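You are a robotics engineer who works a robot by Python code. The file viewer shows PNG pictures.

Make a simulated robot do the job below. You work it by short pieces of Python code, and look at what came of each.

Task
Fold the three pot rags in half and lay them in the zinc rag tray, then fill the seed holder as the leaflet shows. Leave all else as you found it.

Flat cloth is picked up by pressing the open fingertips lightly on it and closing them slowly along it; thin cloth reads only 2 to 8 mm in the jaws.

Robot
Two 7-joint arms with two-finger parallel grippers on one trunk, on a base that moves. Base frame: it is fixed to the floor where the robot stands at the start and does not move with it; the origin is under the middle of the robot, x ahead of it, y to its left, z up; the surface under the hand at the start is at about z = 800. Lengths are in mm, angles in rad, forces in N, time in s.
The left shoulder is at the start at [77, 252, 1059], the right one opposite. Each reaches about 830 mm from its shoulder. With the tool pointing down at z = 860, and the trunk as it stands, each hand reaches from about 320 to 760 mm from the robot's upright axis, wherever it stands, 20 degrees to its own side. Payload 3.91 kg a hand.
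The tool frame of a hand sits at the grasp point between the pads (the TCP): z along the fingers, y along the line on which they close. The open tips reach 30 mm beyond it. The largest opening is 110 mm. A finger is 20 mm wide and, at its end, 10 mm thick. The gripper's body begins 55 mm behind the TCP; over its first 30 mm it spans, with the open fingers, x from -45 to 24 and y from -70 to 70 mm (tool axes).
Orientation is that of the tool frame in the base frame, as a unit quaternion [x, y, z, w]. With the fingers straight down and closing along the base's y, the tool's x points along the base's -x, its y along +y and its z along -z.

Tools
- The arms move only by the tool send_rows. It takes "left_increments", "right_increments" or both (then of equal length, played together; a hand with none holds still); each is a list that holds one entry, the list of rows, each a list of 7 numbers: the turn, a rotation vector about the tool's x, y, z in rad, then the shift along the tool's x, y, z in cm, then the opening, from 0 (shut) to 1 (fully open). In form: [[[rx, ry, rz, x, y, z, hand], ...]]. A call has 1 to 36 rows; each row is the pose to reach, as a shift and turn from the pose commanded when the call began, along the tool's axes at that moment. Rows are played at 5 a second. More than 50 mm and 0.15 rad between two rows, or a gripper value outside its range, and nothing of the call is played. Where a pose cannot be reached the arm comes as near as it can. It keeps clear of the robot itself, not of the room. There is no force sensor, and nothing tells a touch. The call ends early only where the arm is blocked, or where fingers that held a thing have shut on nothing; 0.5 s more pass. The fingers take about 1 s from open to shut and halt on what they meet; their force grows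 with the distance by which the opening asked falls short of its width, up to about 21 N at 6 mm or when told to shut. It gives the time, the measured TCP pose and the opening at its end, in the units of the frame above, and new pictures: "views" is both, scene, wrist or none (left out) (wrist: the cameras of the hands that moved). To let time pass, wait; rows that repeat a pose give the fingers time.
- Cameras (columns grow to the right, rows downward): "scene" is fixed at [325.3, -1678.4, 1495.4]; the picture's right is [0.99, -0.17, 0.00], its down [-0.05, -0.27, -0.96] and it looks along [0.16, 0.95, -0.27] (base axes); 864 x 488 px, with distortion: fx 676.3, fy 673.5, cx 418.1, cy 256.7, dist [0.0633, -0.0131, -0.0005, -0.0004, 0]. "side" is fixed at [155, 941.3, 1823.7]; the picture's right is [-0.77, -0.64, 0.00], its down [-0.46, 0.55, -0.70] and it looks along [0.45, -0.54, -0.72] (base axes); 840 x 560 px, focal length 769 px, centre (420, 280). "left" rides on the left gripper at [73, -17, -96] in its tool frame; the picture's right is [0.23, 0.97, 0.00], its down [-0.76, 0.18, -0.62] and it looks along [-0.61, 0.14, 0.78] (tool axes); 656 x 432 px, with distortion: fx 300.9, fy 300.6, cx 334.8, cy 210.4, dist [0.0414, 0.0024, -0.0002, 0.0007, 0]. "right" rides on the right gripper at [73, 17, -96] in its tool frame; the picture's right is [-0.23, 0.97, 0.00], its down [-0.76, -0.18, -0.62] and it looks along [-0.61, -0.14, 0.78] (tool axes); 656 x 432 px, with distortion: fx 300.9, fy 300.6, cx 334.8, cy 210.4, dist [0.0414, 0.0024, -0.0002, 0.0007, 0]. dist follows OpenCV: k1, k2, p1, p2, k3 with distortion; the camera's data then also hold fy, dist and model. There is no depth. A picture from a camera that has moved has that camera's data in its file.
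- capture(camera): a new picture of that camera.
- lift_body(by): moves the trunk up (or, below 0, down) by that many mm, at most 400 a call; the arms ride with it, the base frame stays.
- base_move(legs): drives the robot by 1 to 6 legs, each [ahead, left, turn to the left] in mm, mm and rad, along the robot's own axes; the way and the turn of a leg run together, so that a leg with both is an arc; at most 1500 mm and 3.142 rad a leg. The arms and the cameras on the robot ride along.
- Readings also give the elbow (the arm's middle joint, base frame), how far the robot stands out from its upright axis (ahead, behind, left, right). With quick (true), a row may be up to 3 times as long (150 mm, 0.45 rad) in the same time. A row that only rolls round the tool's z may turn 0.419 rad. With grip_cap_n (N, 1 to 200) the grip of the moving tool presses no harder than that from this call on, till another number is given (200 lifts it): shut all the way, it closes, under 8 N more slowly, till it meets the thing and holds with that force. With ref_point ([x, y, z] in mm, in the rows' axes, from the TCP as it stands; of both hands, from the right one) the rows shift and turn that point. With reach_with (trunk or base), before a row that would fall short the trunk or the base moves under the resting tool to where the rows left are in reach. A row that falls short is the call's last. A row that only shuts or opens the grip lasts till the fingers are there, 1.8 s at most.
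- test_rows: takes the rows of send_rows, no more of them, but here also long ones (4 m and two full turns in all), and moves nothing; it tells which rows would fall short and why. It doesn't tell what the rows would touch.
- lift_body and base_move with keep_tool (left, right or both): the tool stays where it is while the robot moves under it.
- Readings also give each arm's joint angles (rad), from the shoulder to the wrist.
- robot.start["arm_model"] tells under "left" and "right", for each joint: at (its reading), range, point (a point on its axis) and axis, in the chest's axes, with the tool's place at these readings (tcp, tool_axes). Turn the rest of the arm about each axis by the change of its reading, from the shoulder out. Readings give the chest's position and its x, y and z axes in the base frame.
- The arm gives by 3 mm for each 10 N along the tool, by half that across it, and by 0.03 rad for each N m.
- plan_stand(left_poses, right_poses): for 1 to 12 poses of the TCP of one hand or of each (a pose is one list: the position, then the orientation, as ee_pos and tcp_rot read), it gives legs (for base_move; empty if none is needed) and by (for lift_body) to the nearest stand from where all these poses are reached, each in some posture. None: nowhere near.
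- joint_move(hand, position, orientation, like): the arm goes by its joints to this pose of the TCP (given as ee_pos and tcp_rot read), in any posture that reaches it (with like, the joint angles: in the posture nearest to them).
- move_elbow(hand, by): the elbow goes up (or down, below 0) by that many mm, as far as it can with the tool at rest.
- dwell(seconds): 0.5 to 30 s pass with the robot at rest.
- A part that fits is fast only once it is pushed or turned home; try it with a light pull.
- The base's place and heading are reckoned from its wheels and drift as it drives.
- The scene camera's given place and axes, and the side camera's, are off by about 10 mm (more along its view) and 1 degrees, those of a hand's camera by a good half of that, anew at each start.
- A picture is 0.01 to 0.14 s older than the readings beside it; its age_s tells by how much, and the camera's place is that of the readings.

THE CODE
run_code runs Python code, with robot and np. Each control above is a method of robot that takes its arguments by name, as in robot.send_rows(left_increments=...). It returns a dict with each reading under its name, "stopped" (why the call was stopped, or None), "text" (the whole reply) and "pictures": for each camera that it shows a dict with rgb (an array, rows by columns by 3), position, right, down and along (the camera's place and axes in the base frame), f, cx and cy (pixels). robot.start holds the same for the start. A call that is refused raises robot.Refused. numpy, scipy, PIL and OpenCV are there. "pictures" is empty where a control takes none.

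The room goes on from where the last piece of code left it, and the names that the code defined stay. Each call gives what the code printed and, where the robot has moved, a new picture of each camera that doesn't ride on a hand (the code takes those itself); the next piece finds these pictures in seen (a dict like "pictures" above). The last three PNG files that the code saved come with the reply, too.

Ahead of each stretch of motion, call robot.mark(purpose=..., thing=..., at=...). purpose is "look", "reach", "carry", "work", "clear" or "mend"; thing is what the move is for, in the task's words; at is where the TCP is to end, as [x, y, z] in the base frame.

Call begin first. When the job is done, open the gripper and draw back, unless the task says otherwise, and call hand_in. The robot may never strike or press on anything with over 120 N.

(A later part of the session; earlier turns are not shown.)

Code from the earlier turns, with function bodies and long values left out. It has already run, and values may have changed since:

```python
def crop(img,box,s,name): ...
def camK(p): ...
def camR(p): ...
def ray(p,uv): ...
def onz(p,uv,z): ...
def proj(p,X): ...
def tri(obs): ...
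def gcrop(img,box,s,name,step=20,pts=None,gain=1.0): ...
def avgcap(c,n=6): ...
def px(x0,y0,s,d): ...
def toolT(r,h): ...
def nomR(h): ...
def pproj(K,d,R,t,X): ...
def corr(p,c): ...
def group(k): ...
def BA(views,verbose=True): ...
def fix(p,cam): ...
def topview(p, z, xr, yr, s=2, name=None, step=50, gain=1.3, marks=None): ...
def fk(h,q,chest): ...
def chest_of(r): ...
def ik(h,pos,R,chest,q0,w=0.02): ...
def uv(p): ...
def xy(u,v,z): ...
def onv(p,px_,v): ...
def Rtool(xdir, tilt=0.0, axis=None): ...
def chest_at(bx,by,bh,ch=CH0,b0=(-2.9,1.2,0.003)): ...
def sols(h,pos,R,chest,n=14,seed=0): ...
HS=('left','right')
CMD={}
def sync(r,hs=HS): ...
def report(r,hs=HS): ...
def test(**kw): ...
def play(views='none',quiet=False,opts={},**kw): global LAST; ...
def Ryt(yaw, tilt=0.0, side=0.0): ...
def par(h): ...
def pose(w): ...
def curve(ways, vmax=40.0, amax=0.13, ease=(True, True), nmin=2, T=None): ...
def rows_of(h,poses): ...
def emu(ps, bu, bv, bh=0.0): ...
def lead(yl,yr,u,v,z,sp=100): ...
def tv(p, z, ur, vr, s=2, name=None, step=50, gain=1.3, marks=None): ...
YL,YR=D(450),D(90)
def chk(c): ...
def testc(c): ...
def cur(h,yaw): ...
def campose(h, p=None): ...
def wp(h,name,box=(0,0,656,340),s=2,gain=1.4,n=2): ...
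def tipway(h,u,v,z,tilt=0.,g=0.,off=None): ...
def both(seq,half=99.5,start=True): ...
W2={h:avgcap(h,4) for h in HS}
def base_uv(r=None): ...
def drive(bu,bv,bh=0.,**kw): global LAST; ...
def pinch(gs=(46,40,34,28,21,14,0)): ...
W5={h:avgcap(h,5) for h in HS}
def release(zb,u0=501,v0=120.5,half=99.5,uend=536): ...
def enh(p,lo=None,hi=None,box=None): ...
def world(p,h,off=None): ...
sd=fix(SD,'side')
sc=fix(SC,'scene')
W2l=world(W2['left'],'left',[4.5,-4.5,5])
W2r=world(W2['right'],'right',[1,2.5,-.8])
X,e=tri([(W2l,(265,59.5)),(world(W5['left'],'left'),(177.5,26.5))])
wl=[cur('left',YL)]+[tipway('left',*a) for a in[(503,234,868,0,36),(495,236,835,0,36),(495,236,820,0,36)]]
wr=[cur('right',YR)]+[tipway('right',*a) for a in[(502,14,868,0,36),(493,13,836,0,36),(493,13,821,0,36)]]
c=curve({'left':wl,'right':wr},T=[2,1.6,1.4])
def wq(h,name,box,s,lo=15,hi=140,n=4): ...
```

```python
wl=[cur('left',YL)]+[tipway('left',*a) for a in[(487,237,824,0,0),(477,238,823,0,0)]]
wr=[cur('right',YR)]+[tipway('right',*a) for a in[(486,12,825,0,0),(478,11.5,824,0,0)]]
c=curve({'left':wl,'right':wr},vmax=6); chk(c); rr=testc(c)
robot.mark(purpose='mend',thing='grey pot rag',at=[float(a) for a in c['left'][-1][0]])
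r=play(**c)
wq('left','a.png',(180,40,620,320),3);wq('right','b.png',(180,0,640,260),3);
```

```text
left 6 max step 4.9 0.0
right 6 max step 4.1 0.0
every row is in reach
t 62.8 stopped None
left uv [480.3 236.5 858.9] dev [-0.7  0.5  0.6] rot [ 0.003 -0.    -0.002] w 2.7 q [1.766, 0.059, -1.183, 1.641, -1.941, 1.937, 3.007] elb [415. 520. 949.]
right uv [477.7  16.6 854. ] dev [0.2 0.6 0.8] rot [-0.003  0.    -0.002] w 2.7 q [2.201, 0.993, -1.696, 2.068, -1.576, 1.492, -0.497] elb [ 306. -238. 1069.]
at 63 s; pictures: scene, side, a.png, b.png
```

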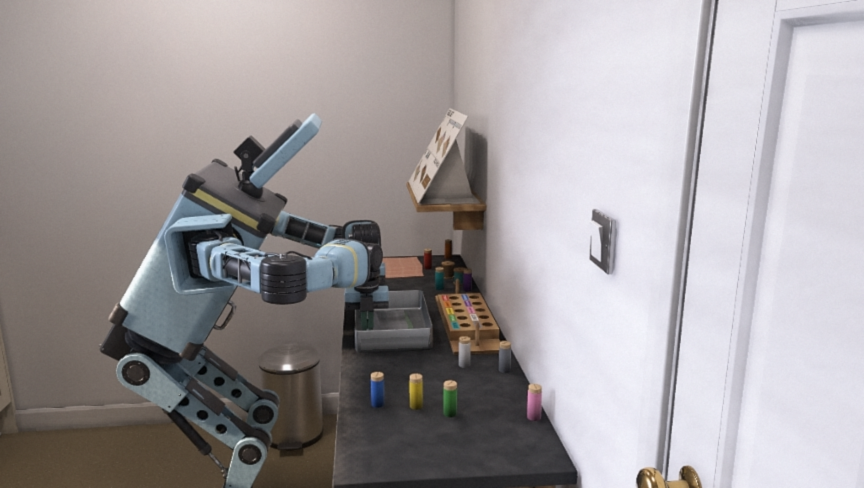

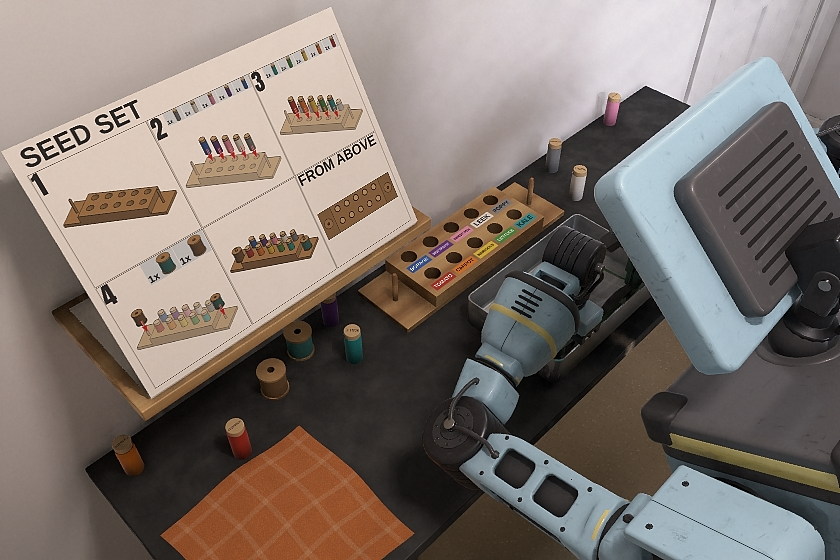

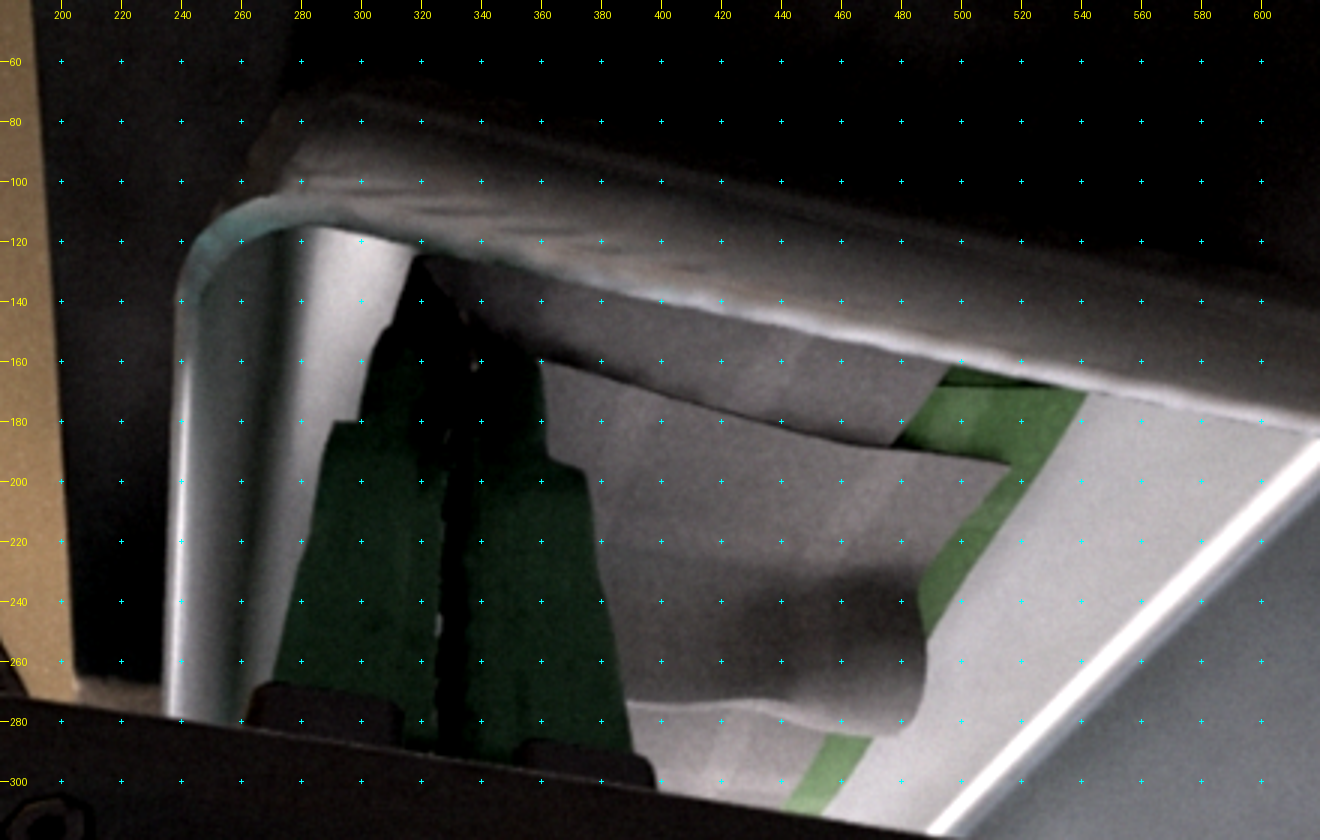

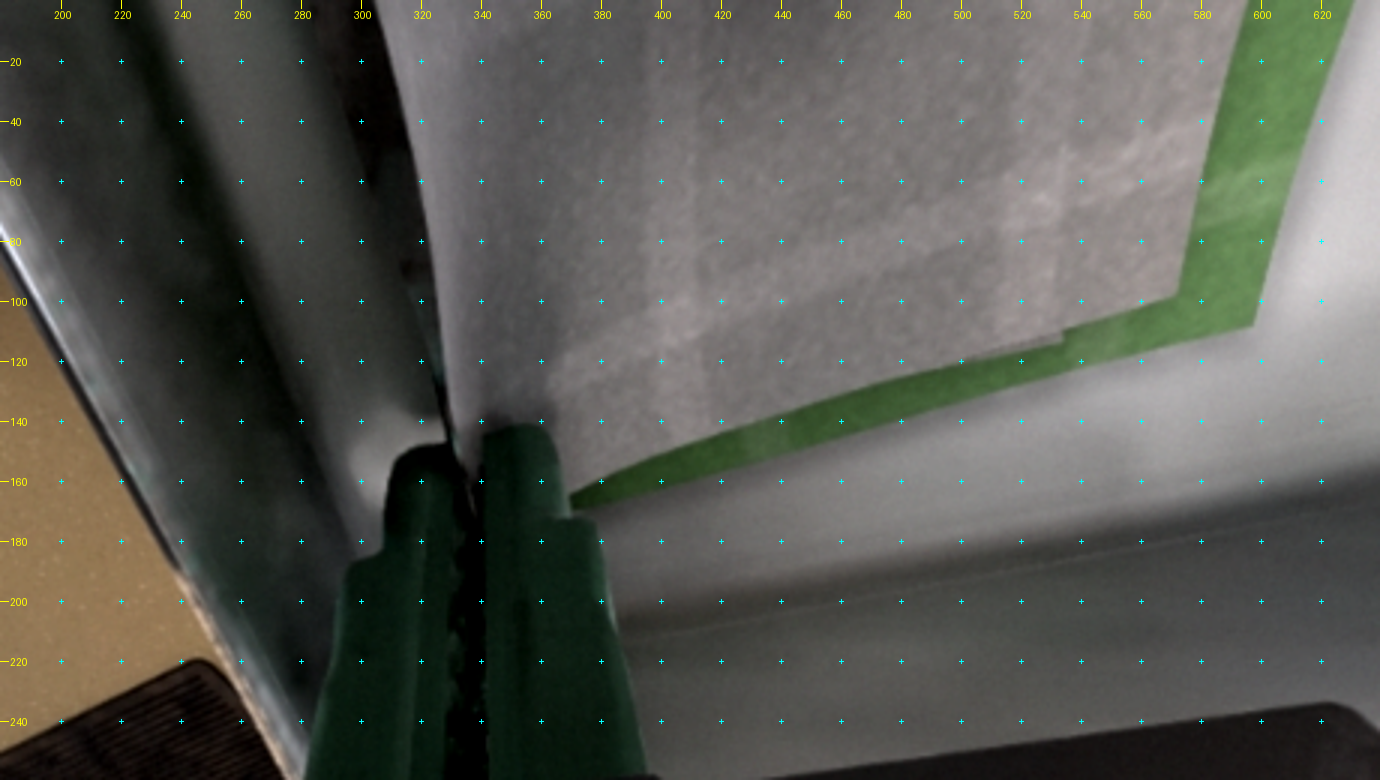

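```python
def wide(seq,vl=238,vr=11.5,start=True):
    return {'left':([cur('left',YL)] if start else [])+[tipway('left',u,vl,z,t,g) for u,z,t,g in seq],'right':([cur('right',YR)] if start else [])+[tipway('right',u,vr,z,t,g) for u,z,t,g in seq]}
c=curve(wide([(487,842,0,0),(505,865,0,0)]),vmax=12); chk(c); rr=testc(c)
robot.mark(purpose='mend',thing='grey pot rag',at=[float(a) for a in c['left'][-1][0]])
r=play(**c)
wq('left','a.png',(180,20,620,320),3);wq('right','b.png',(180,0,640,260),3);
gcrop(enh(avgcap('scene',4),40,150),(350,275,440,340),12,'c.png',step=5)
```

```text
left 7 max step 10.4 0.0
right 7 max step 10.2 0.0
every row is in reach
t 64.6 stopped None
left uv [508.1 236.7 900.1] dev [-0.9  0.7 -0.2] rot [ 0.003 -0.    -0.   ] w 2.7 q [1.979, 0.079, -1.288, 1.529, -1.744, 1.831, 2.976] elb [ 430.  526. 1016.]
right uv [504.3  16.7 894.7] dev [-0.2  0.7  0.5] rot [-0.003  0.    -0.002] w 2.7 q [2.262, 0.946, -1.653, 1.962, -1.496, 1.564, -0.557] elb [ 317. -227. 1085.]
at 65 s; pictures: scene, side, a.png, b.png, c.png
```

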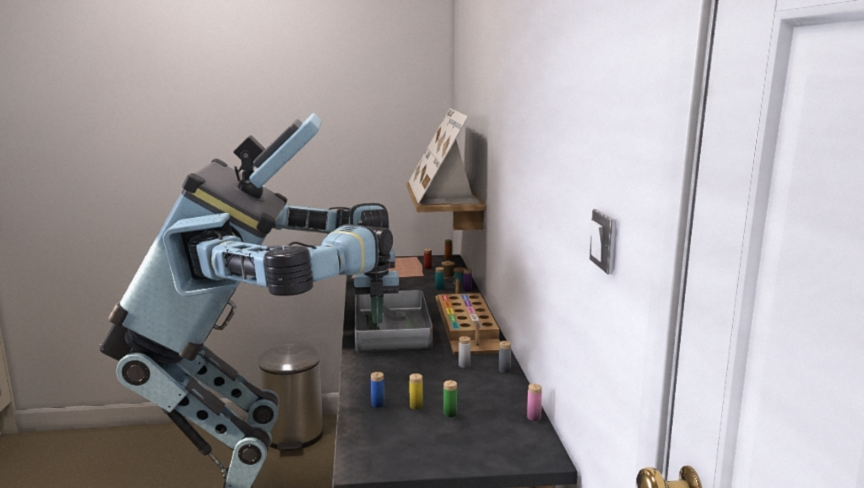

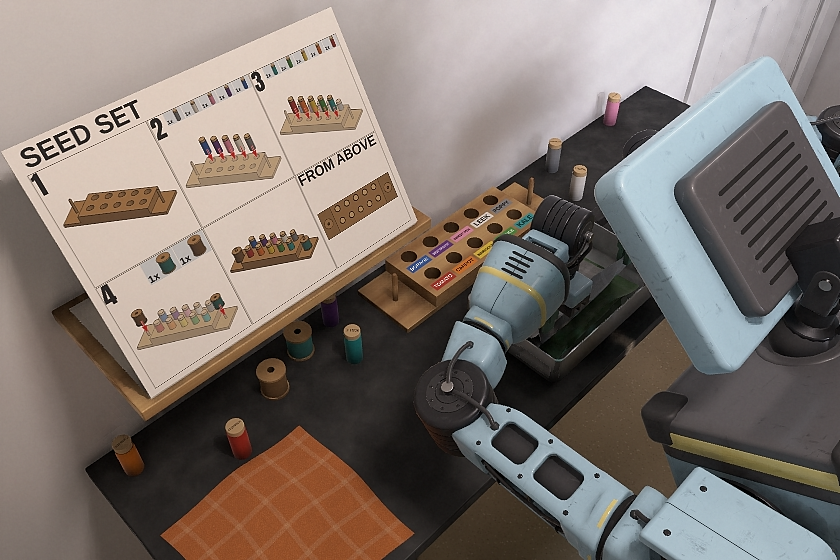

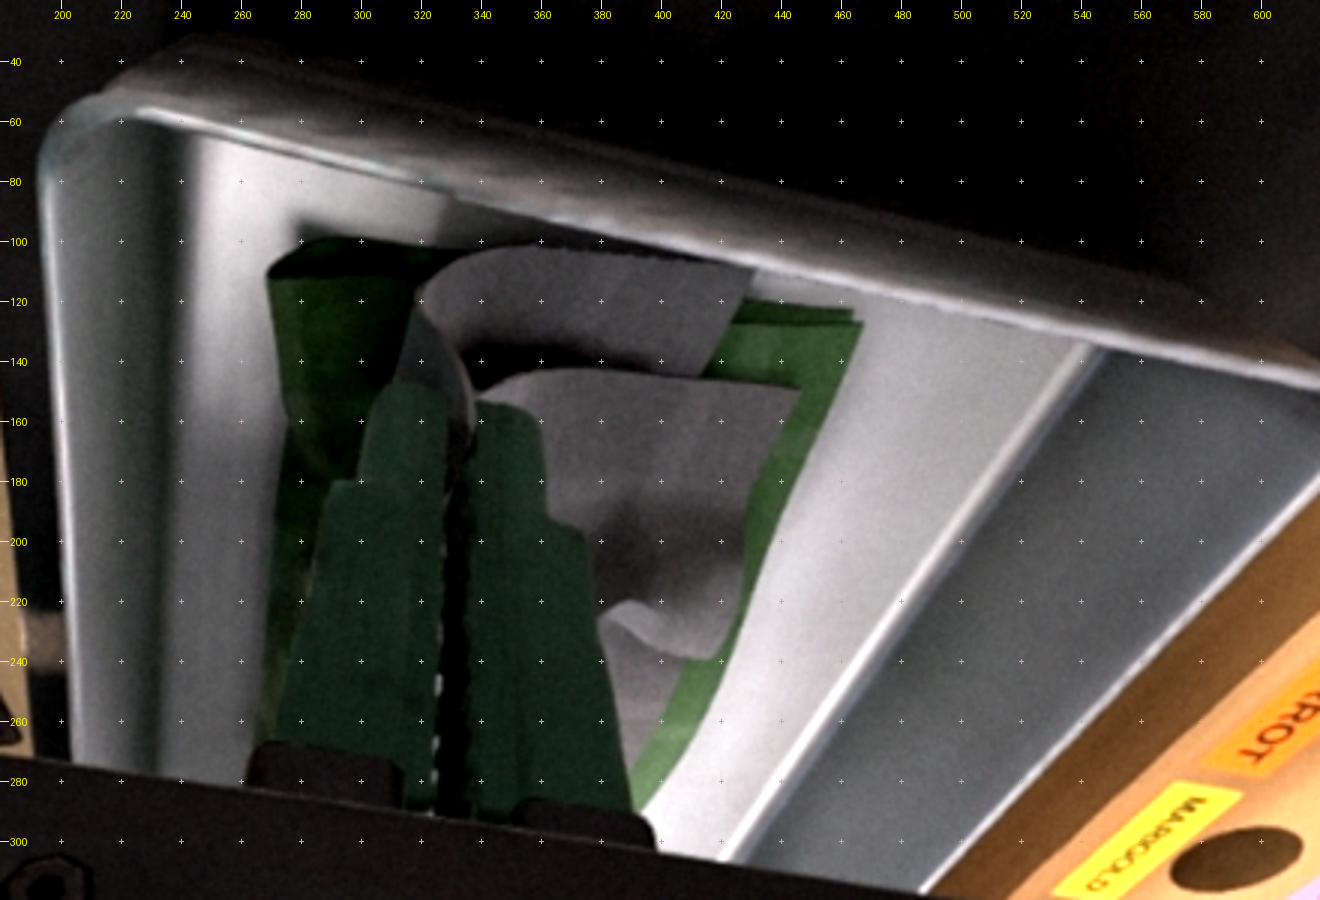

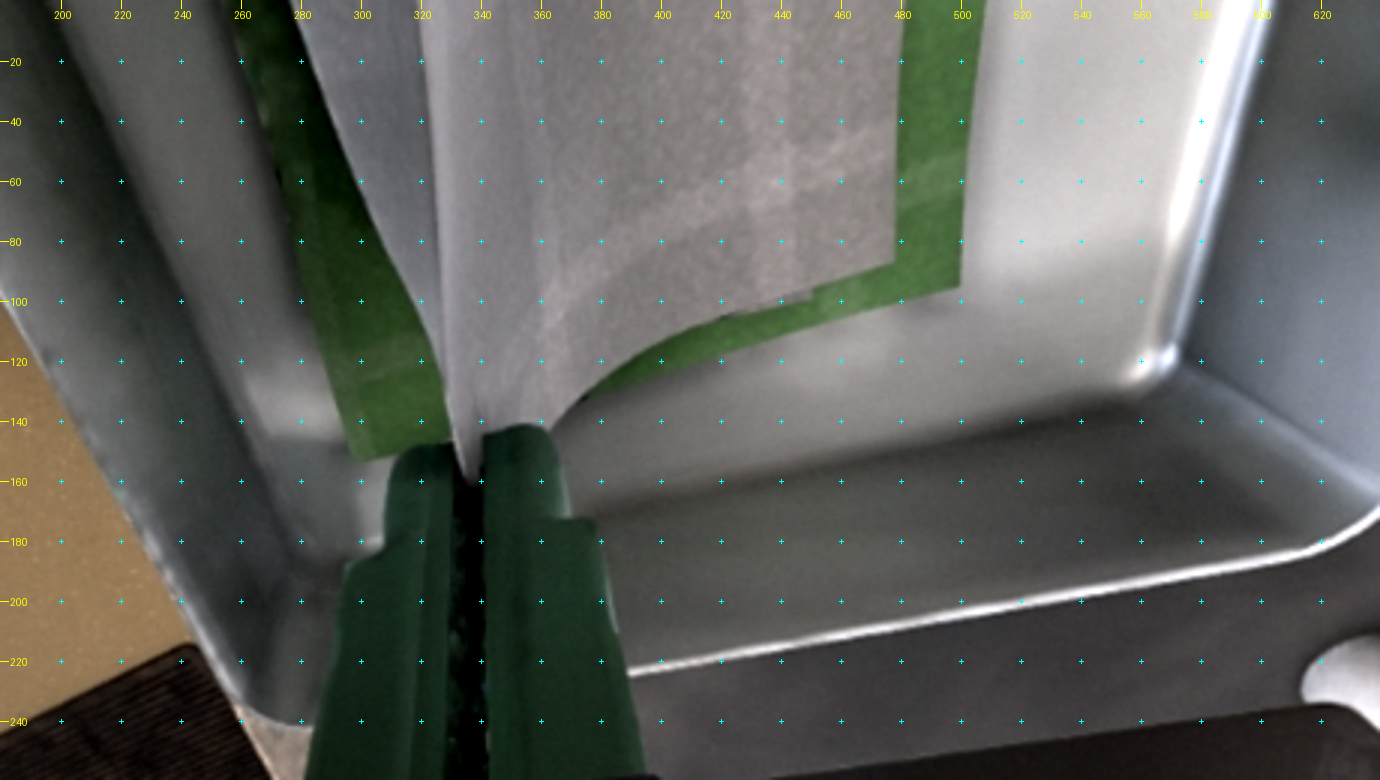

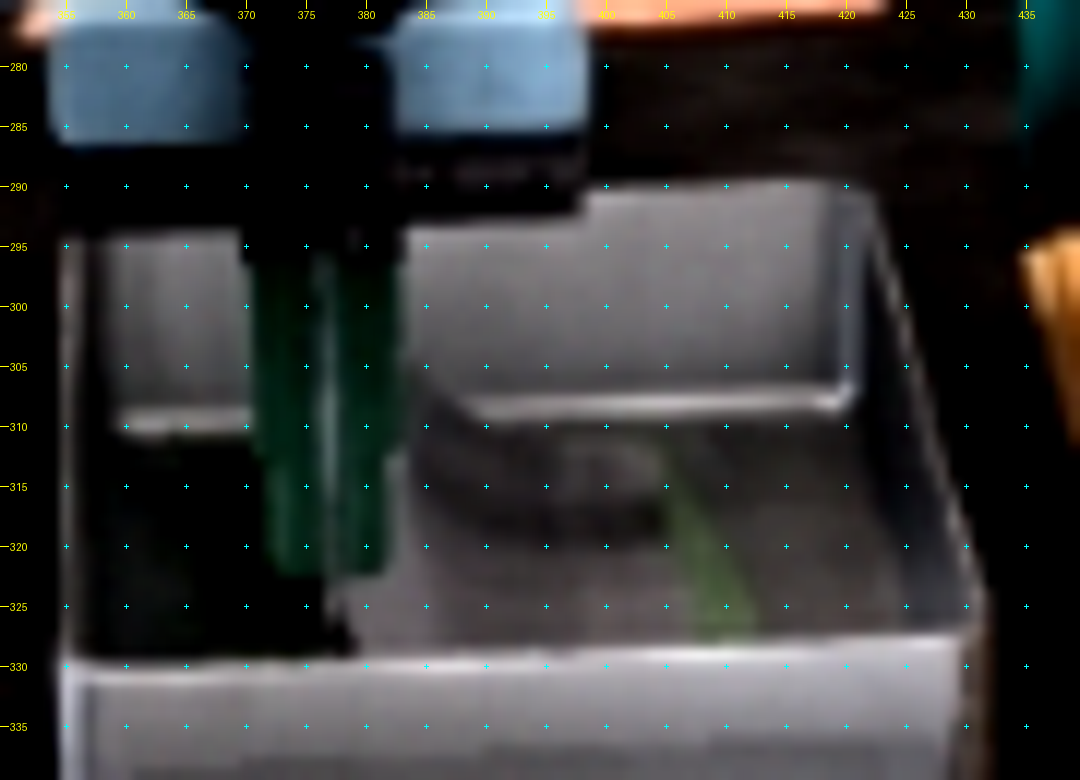

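```python
c=curve(wide([(535,893,0,0),(565,925,0,0),(585,955,0,0)]),vmax=15); chk(c); rr=testc(c)
robot.mark(purpose='mend',thing='grey pot rag',at=[float(a) for a in c['left'][-1][0]])
r=play(**c)
wq('left','a.png',(140,0,480,300),3.5);wq('right','b.png',(140,0,480,220),3.5);
gcrop(enh(avgcap('scene',4),30,170),(350,255,440,340),11,'c.png',step=5)
```

```text
left 11 max step 13.6 0.0
right 11 max step 13.6 0.0
every row is in reach
t 67.3 stopped None
left uv [588.5 236.5 990.1] dev [-0.5  0.5 -0.2] rot [-0.003  0.    -0.002] w 2.7 q [2.279, -0.023, -1.391, 1.065, -1.529, 1.789, 2.676] elb [ 427.  491. 1111.]
right uv [584.8  16.5 984.9] dev [0.3 0.5 0.7] rot [-0.003  0.    -0.002] w 2.7 q [2.377, 0.754, -1.578, 1.55, -1.398, 1.733, -0.763] elb [ 355. -182. 1121.]
at 68 s; pictures: scene, side, a.png, b.png, c.png
```

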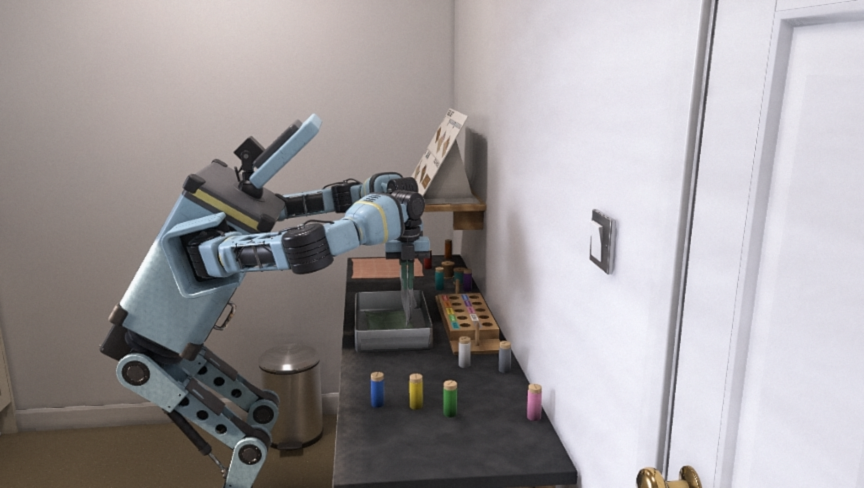

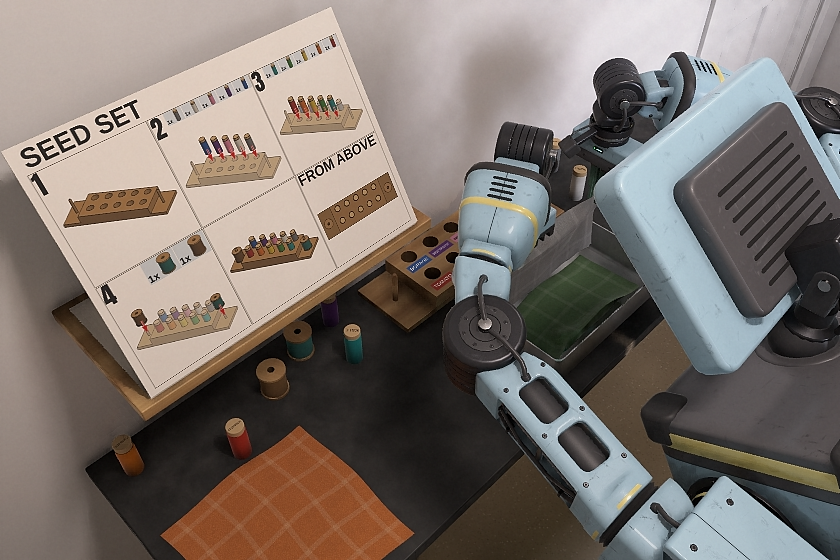

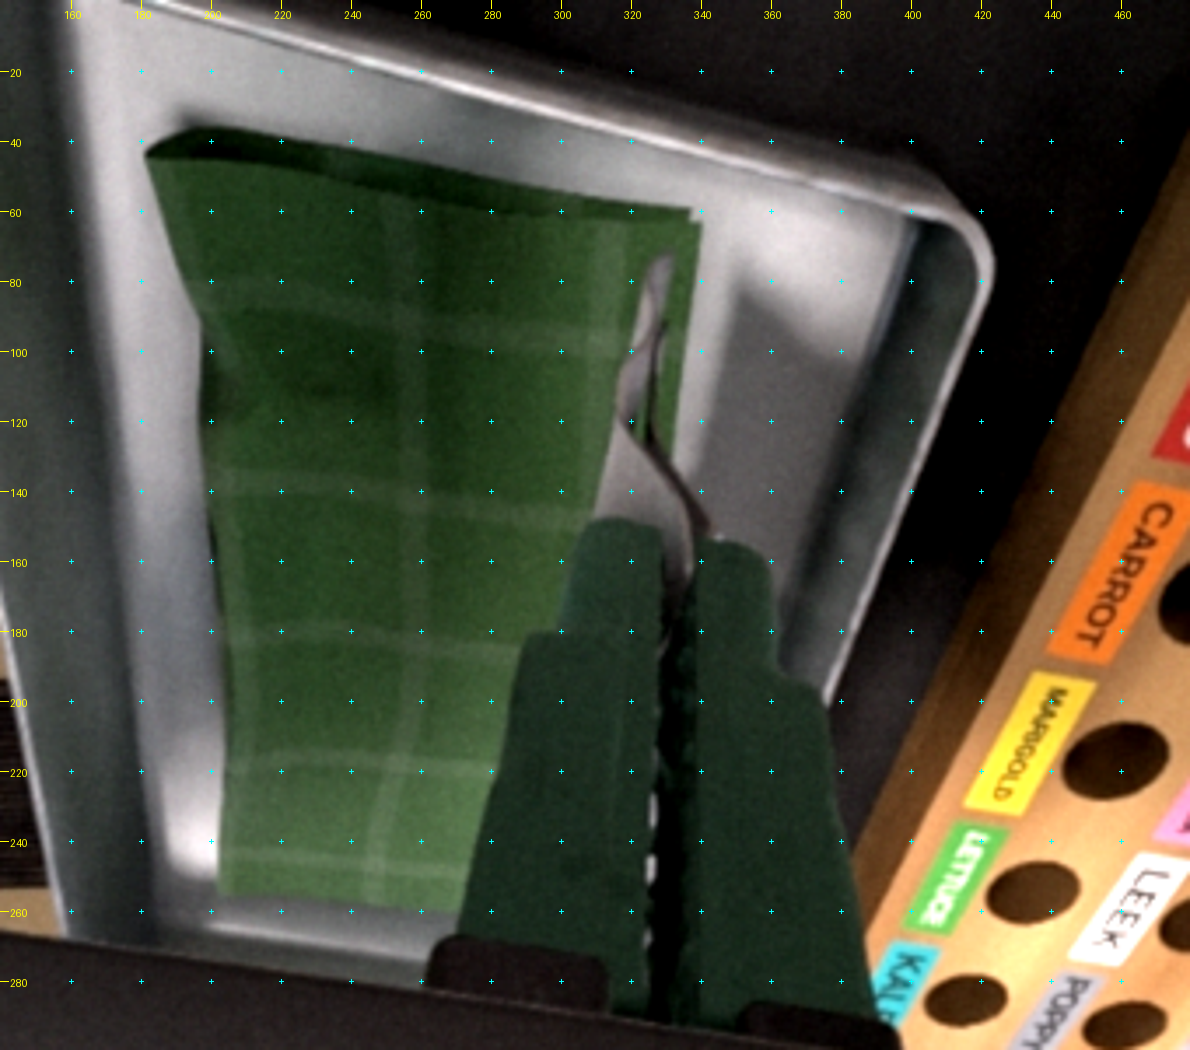

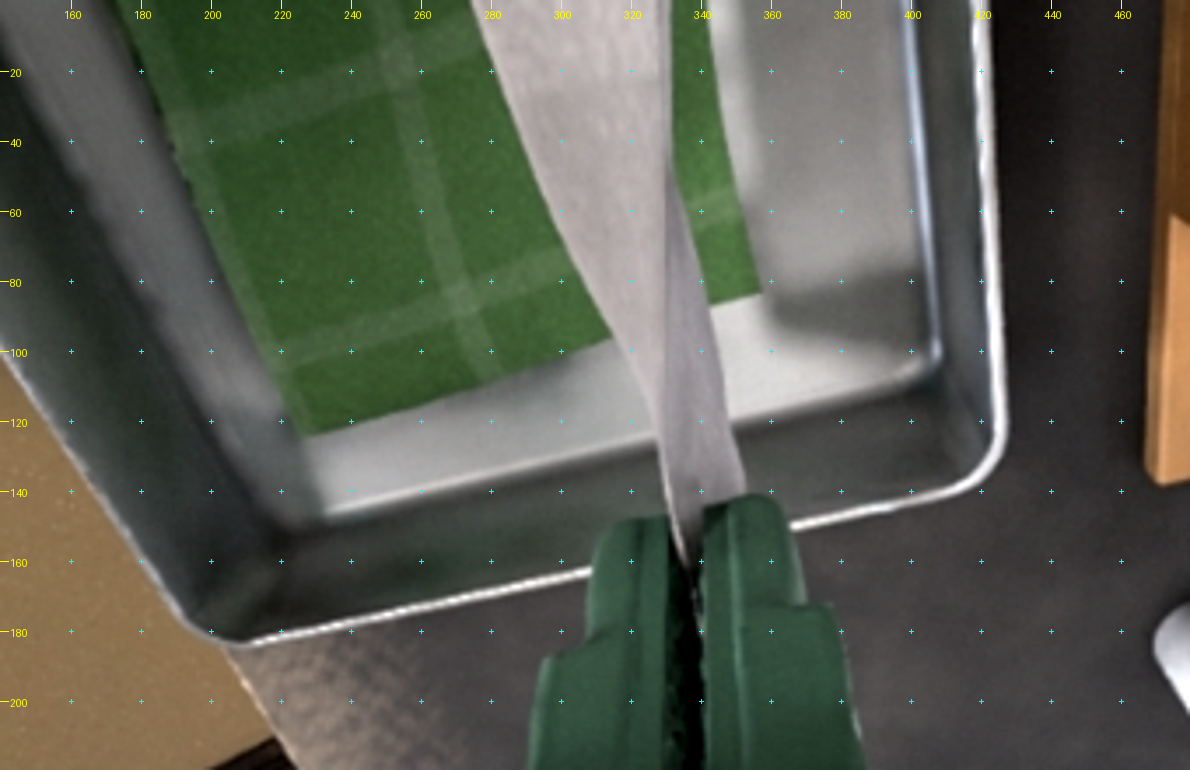

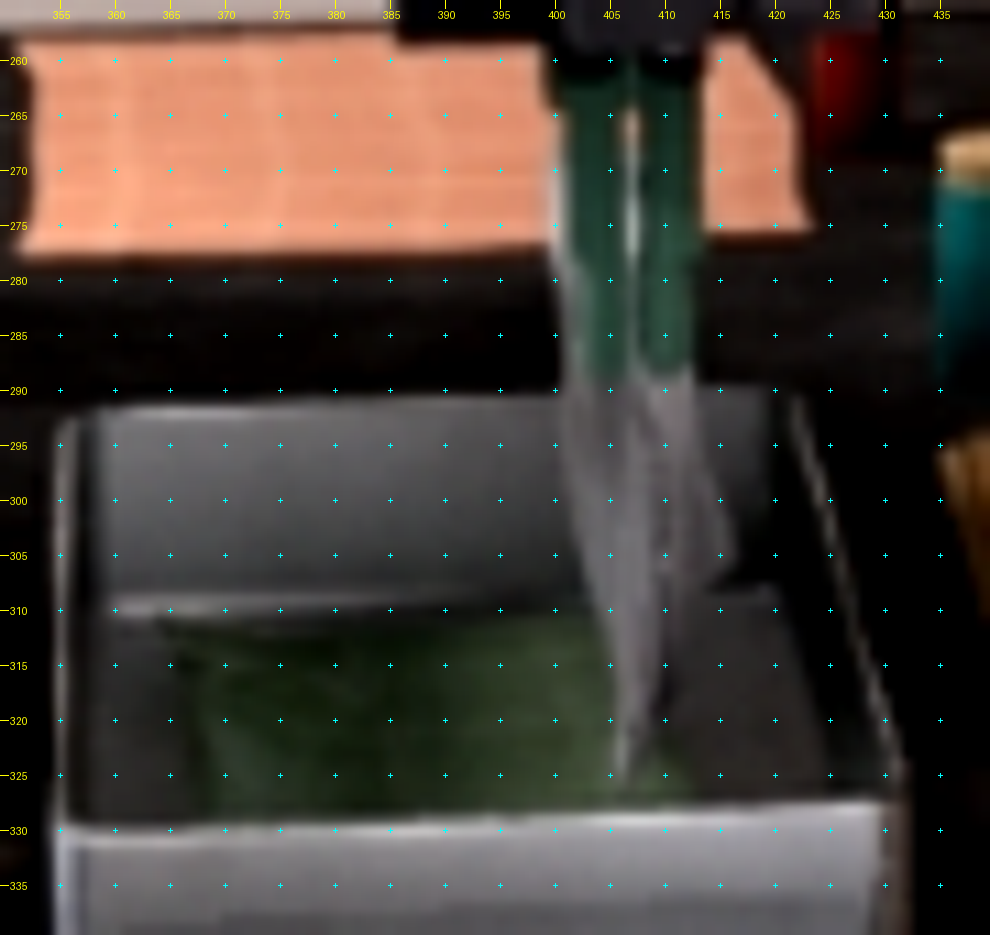

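```python
c=curve(wide([(607,950,0,0),(615,935,0,0),(609,911,0,0),(586,895,.05,0),(554,867,.14,0),(525,841,.24,0),(507,821,.3,0)],vl=236,vr=9.5),T=[2.2,1.6,1.8,1.7,2.4,2.3,2.2]); chk(c); rr=testc(c)
if 'every row' in rr['text']:
    robot.mark(purpose='carry',thing='grey pot rag',at=[float(a) for a in c['left'][-1][0]])
    r=play(**c)
    wq('left','a.png',(180,20,620,320),3);wq('right','b.png',(180,0,640,260),3);
```

```text
left 17 max step 18.1 0.043
right 17 max step 18.1 0.043
every row is in reach
t 72.0 stopped None
left uv [501.8 234.3 855.3] dev [-0.3  0.3  0.3] rot [-0.002  0.     0.003] w 2.7 q [1.738, 0.075, -1.227, 1.758, -2.246, 1.902, 3.014] elb [411. 525. 939.]
right uv [497.4  15.  849. ] dev [-0.3  1.   0.1] rot [0.001 0.    0.   ] w 2.7 q [2.178, 1.059, -1.716, 2.203, -1.899, 1.353, -0.38] elb [ 288. -251. 1063.]
at 72 s; pictures: scene, side, a.png, b.png
```

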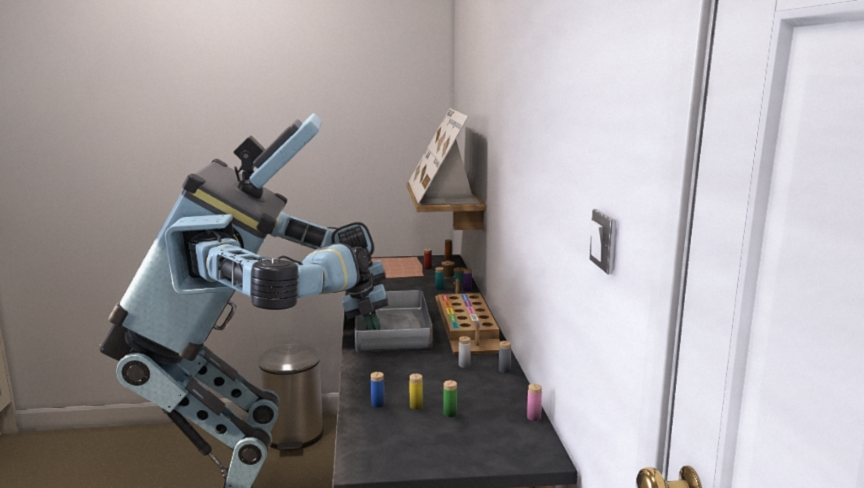

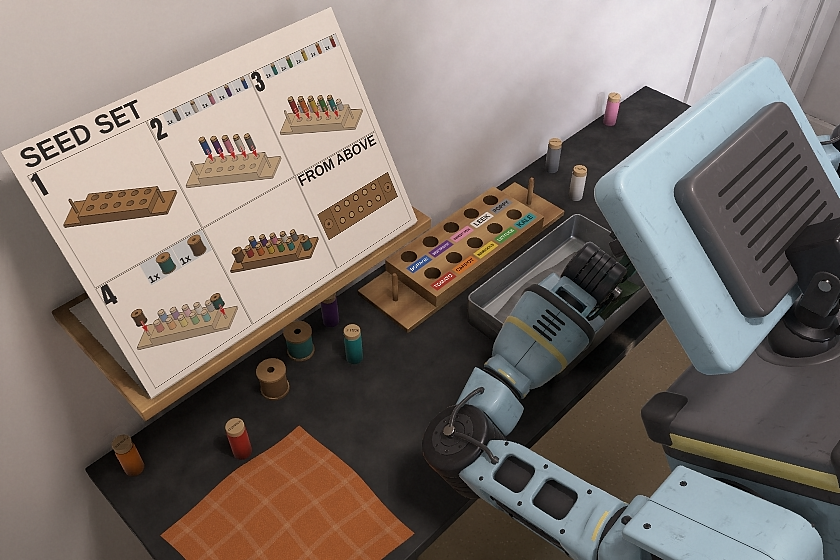

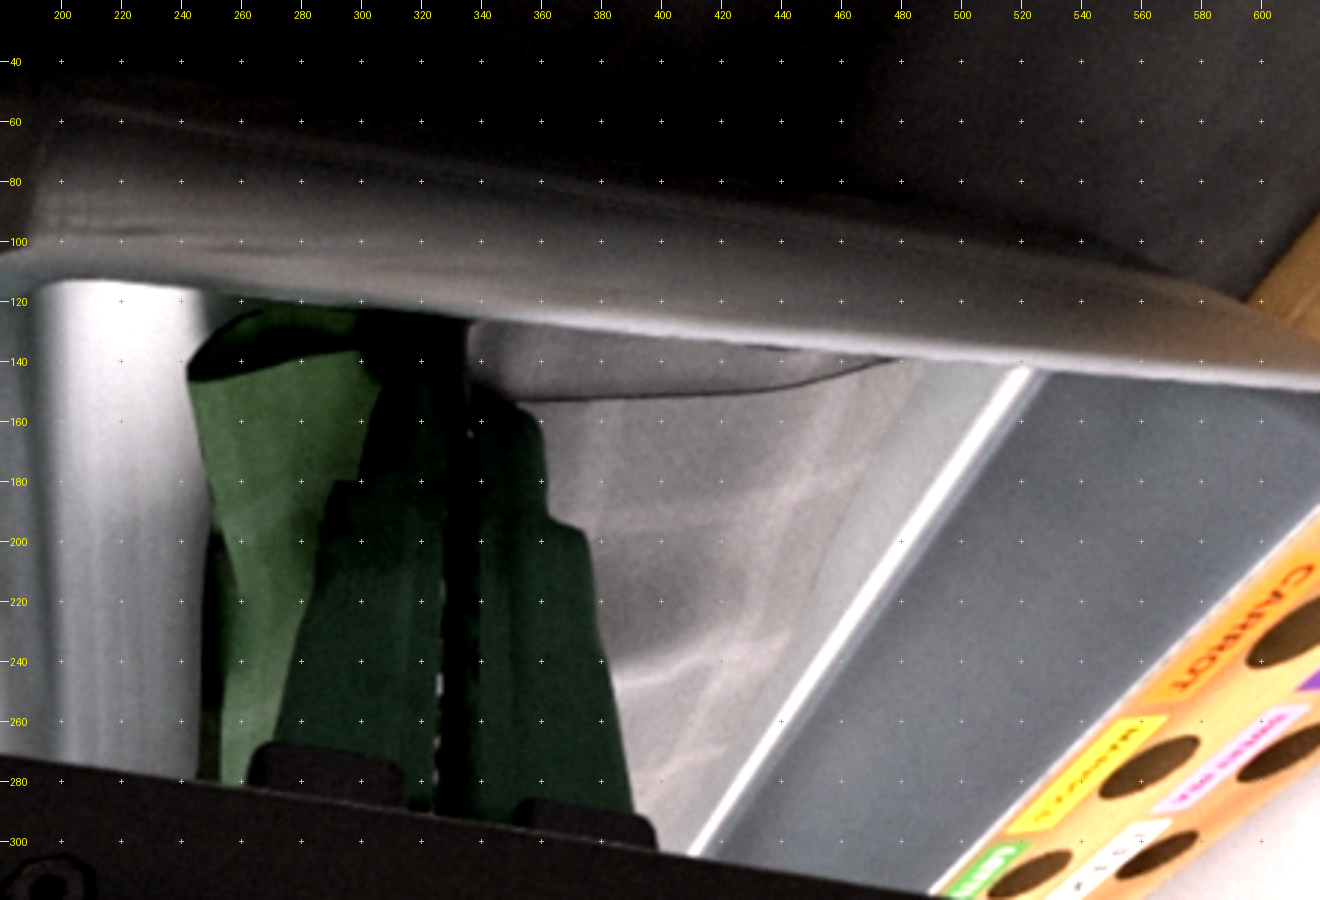

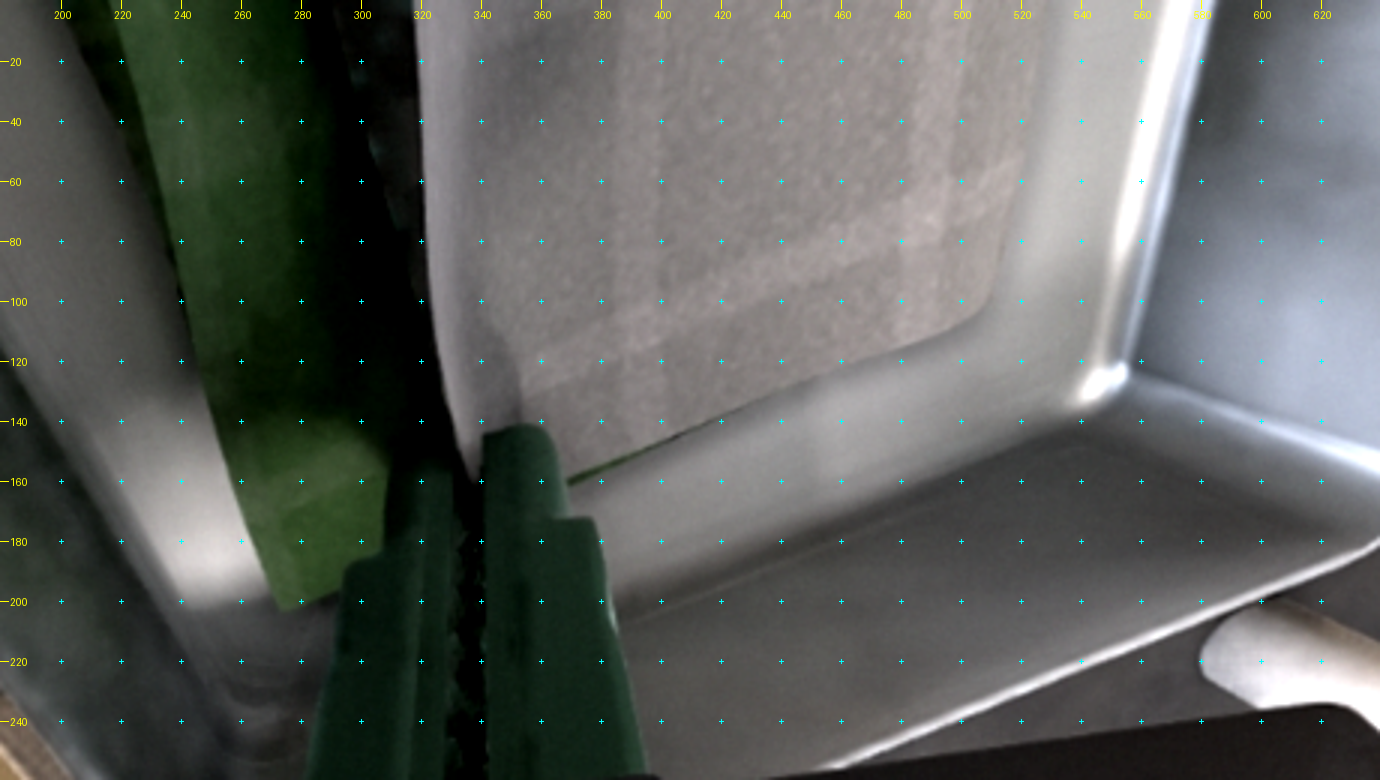

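```python
seq=[(506.5,821,.3,15),(505,821.5,.29,15),(502,822,.27,15),(496,823,.23,15),(490,826,.18,15),(487,834,.14,15),(488,850,.11,18),(496,874,.08,28),(512,895,.04,42),(526,905,0,52),(532,907,0,52)]
w=wide(seq,vl=236,vr=9.5,start=False); c={h:[pose(x) for x in w[h]] for h in w}; chk(c); rr=testc(c)
if 'every row' in rr['text']:
    robot.mark(purpose='clear',thing='grey pot rag',at=[float(a) for a in c['left'][-1][0]])
    r=play(**c)
    W7={h:avgcap(h,8) for h in HS}; SD=avgcap('side',6)
    Wl=world(W7['left'],'left'); Wr=world(W7['right'],'right')
    tv(enh(Wl,30,140),812,(440,660),(-40,290),4,'a.png',step=25,gain=1)
    gcrop(enh(SD,10,130),(490,210,660,390),6,'b.png',step=10)
    tv(enh(Wr,50,150),812,(440,660),(-40,110),4,'c.png',step=25,gain=1)
```

```text
left 11 max step 27.2 0.05
right 11 max step 27.2 0.05
every row is in reach
t 75.0 stopped None
left uv [535.8 234.  942. ] dev [-0.2  0.  -0.3] rot [-0.001  0.001 -0.   ] w 51.9 q [2.077, 0.04, -1.265, 1.382, -1.688, 1.855, 2.889] elb [ 433.  513. 1049.]
right uv [531.   14.1 937.2] dev [-0.5  0.1  1. ] rot [ 0.001 -0.001  0.001] w 51.9 q [2.316, 0.895, -1.604, 1.834, -1.435, 1.641, -0.63] elb [ 327. -216. 1100.]
at 75 s; pictures: scene, side, a.png, b.png, c.png
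```

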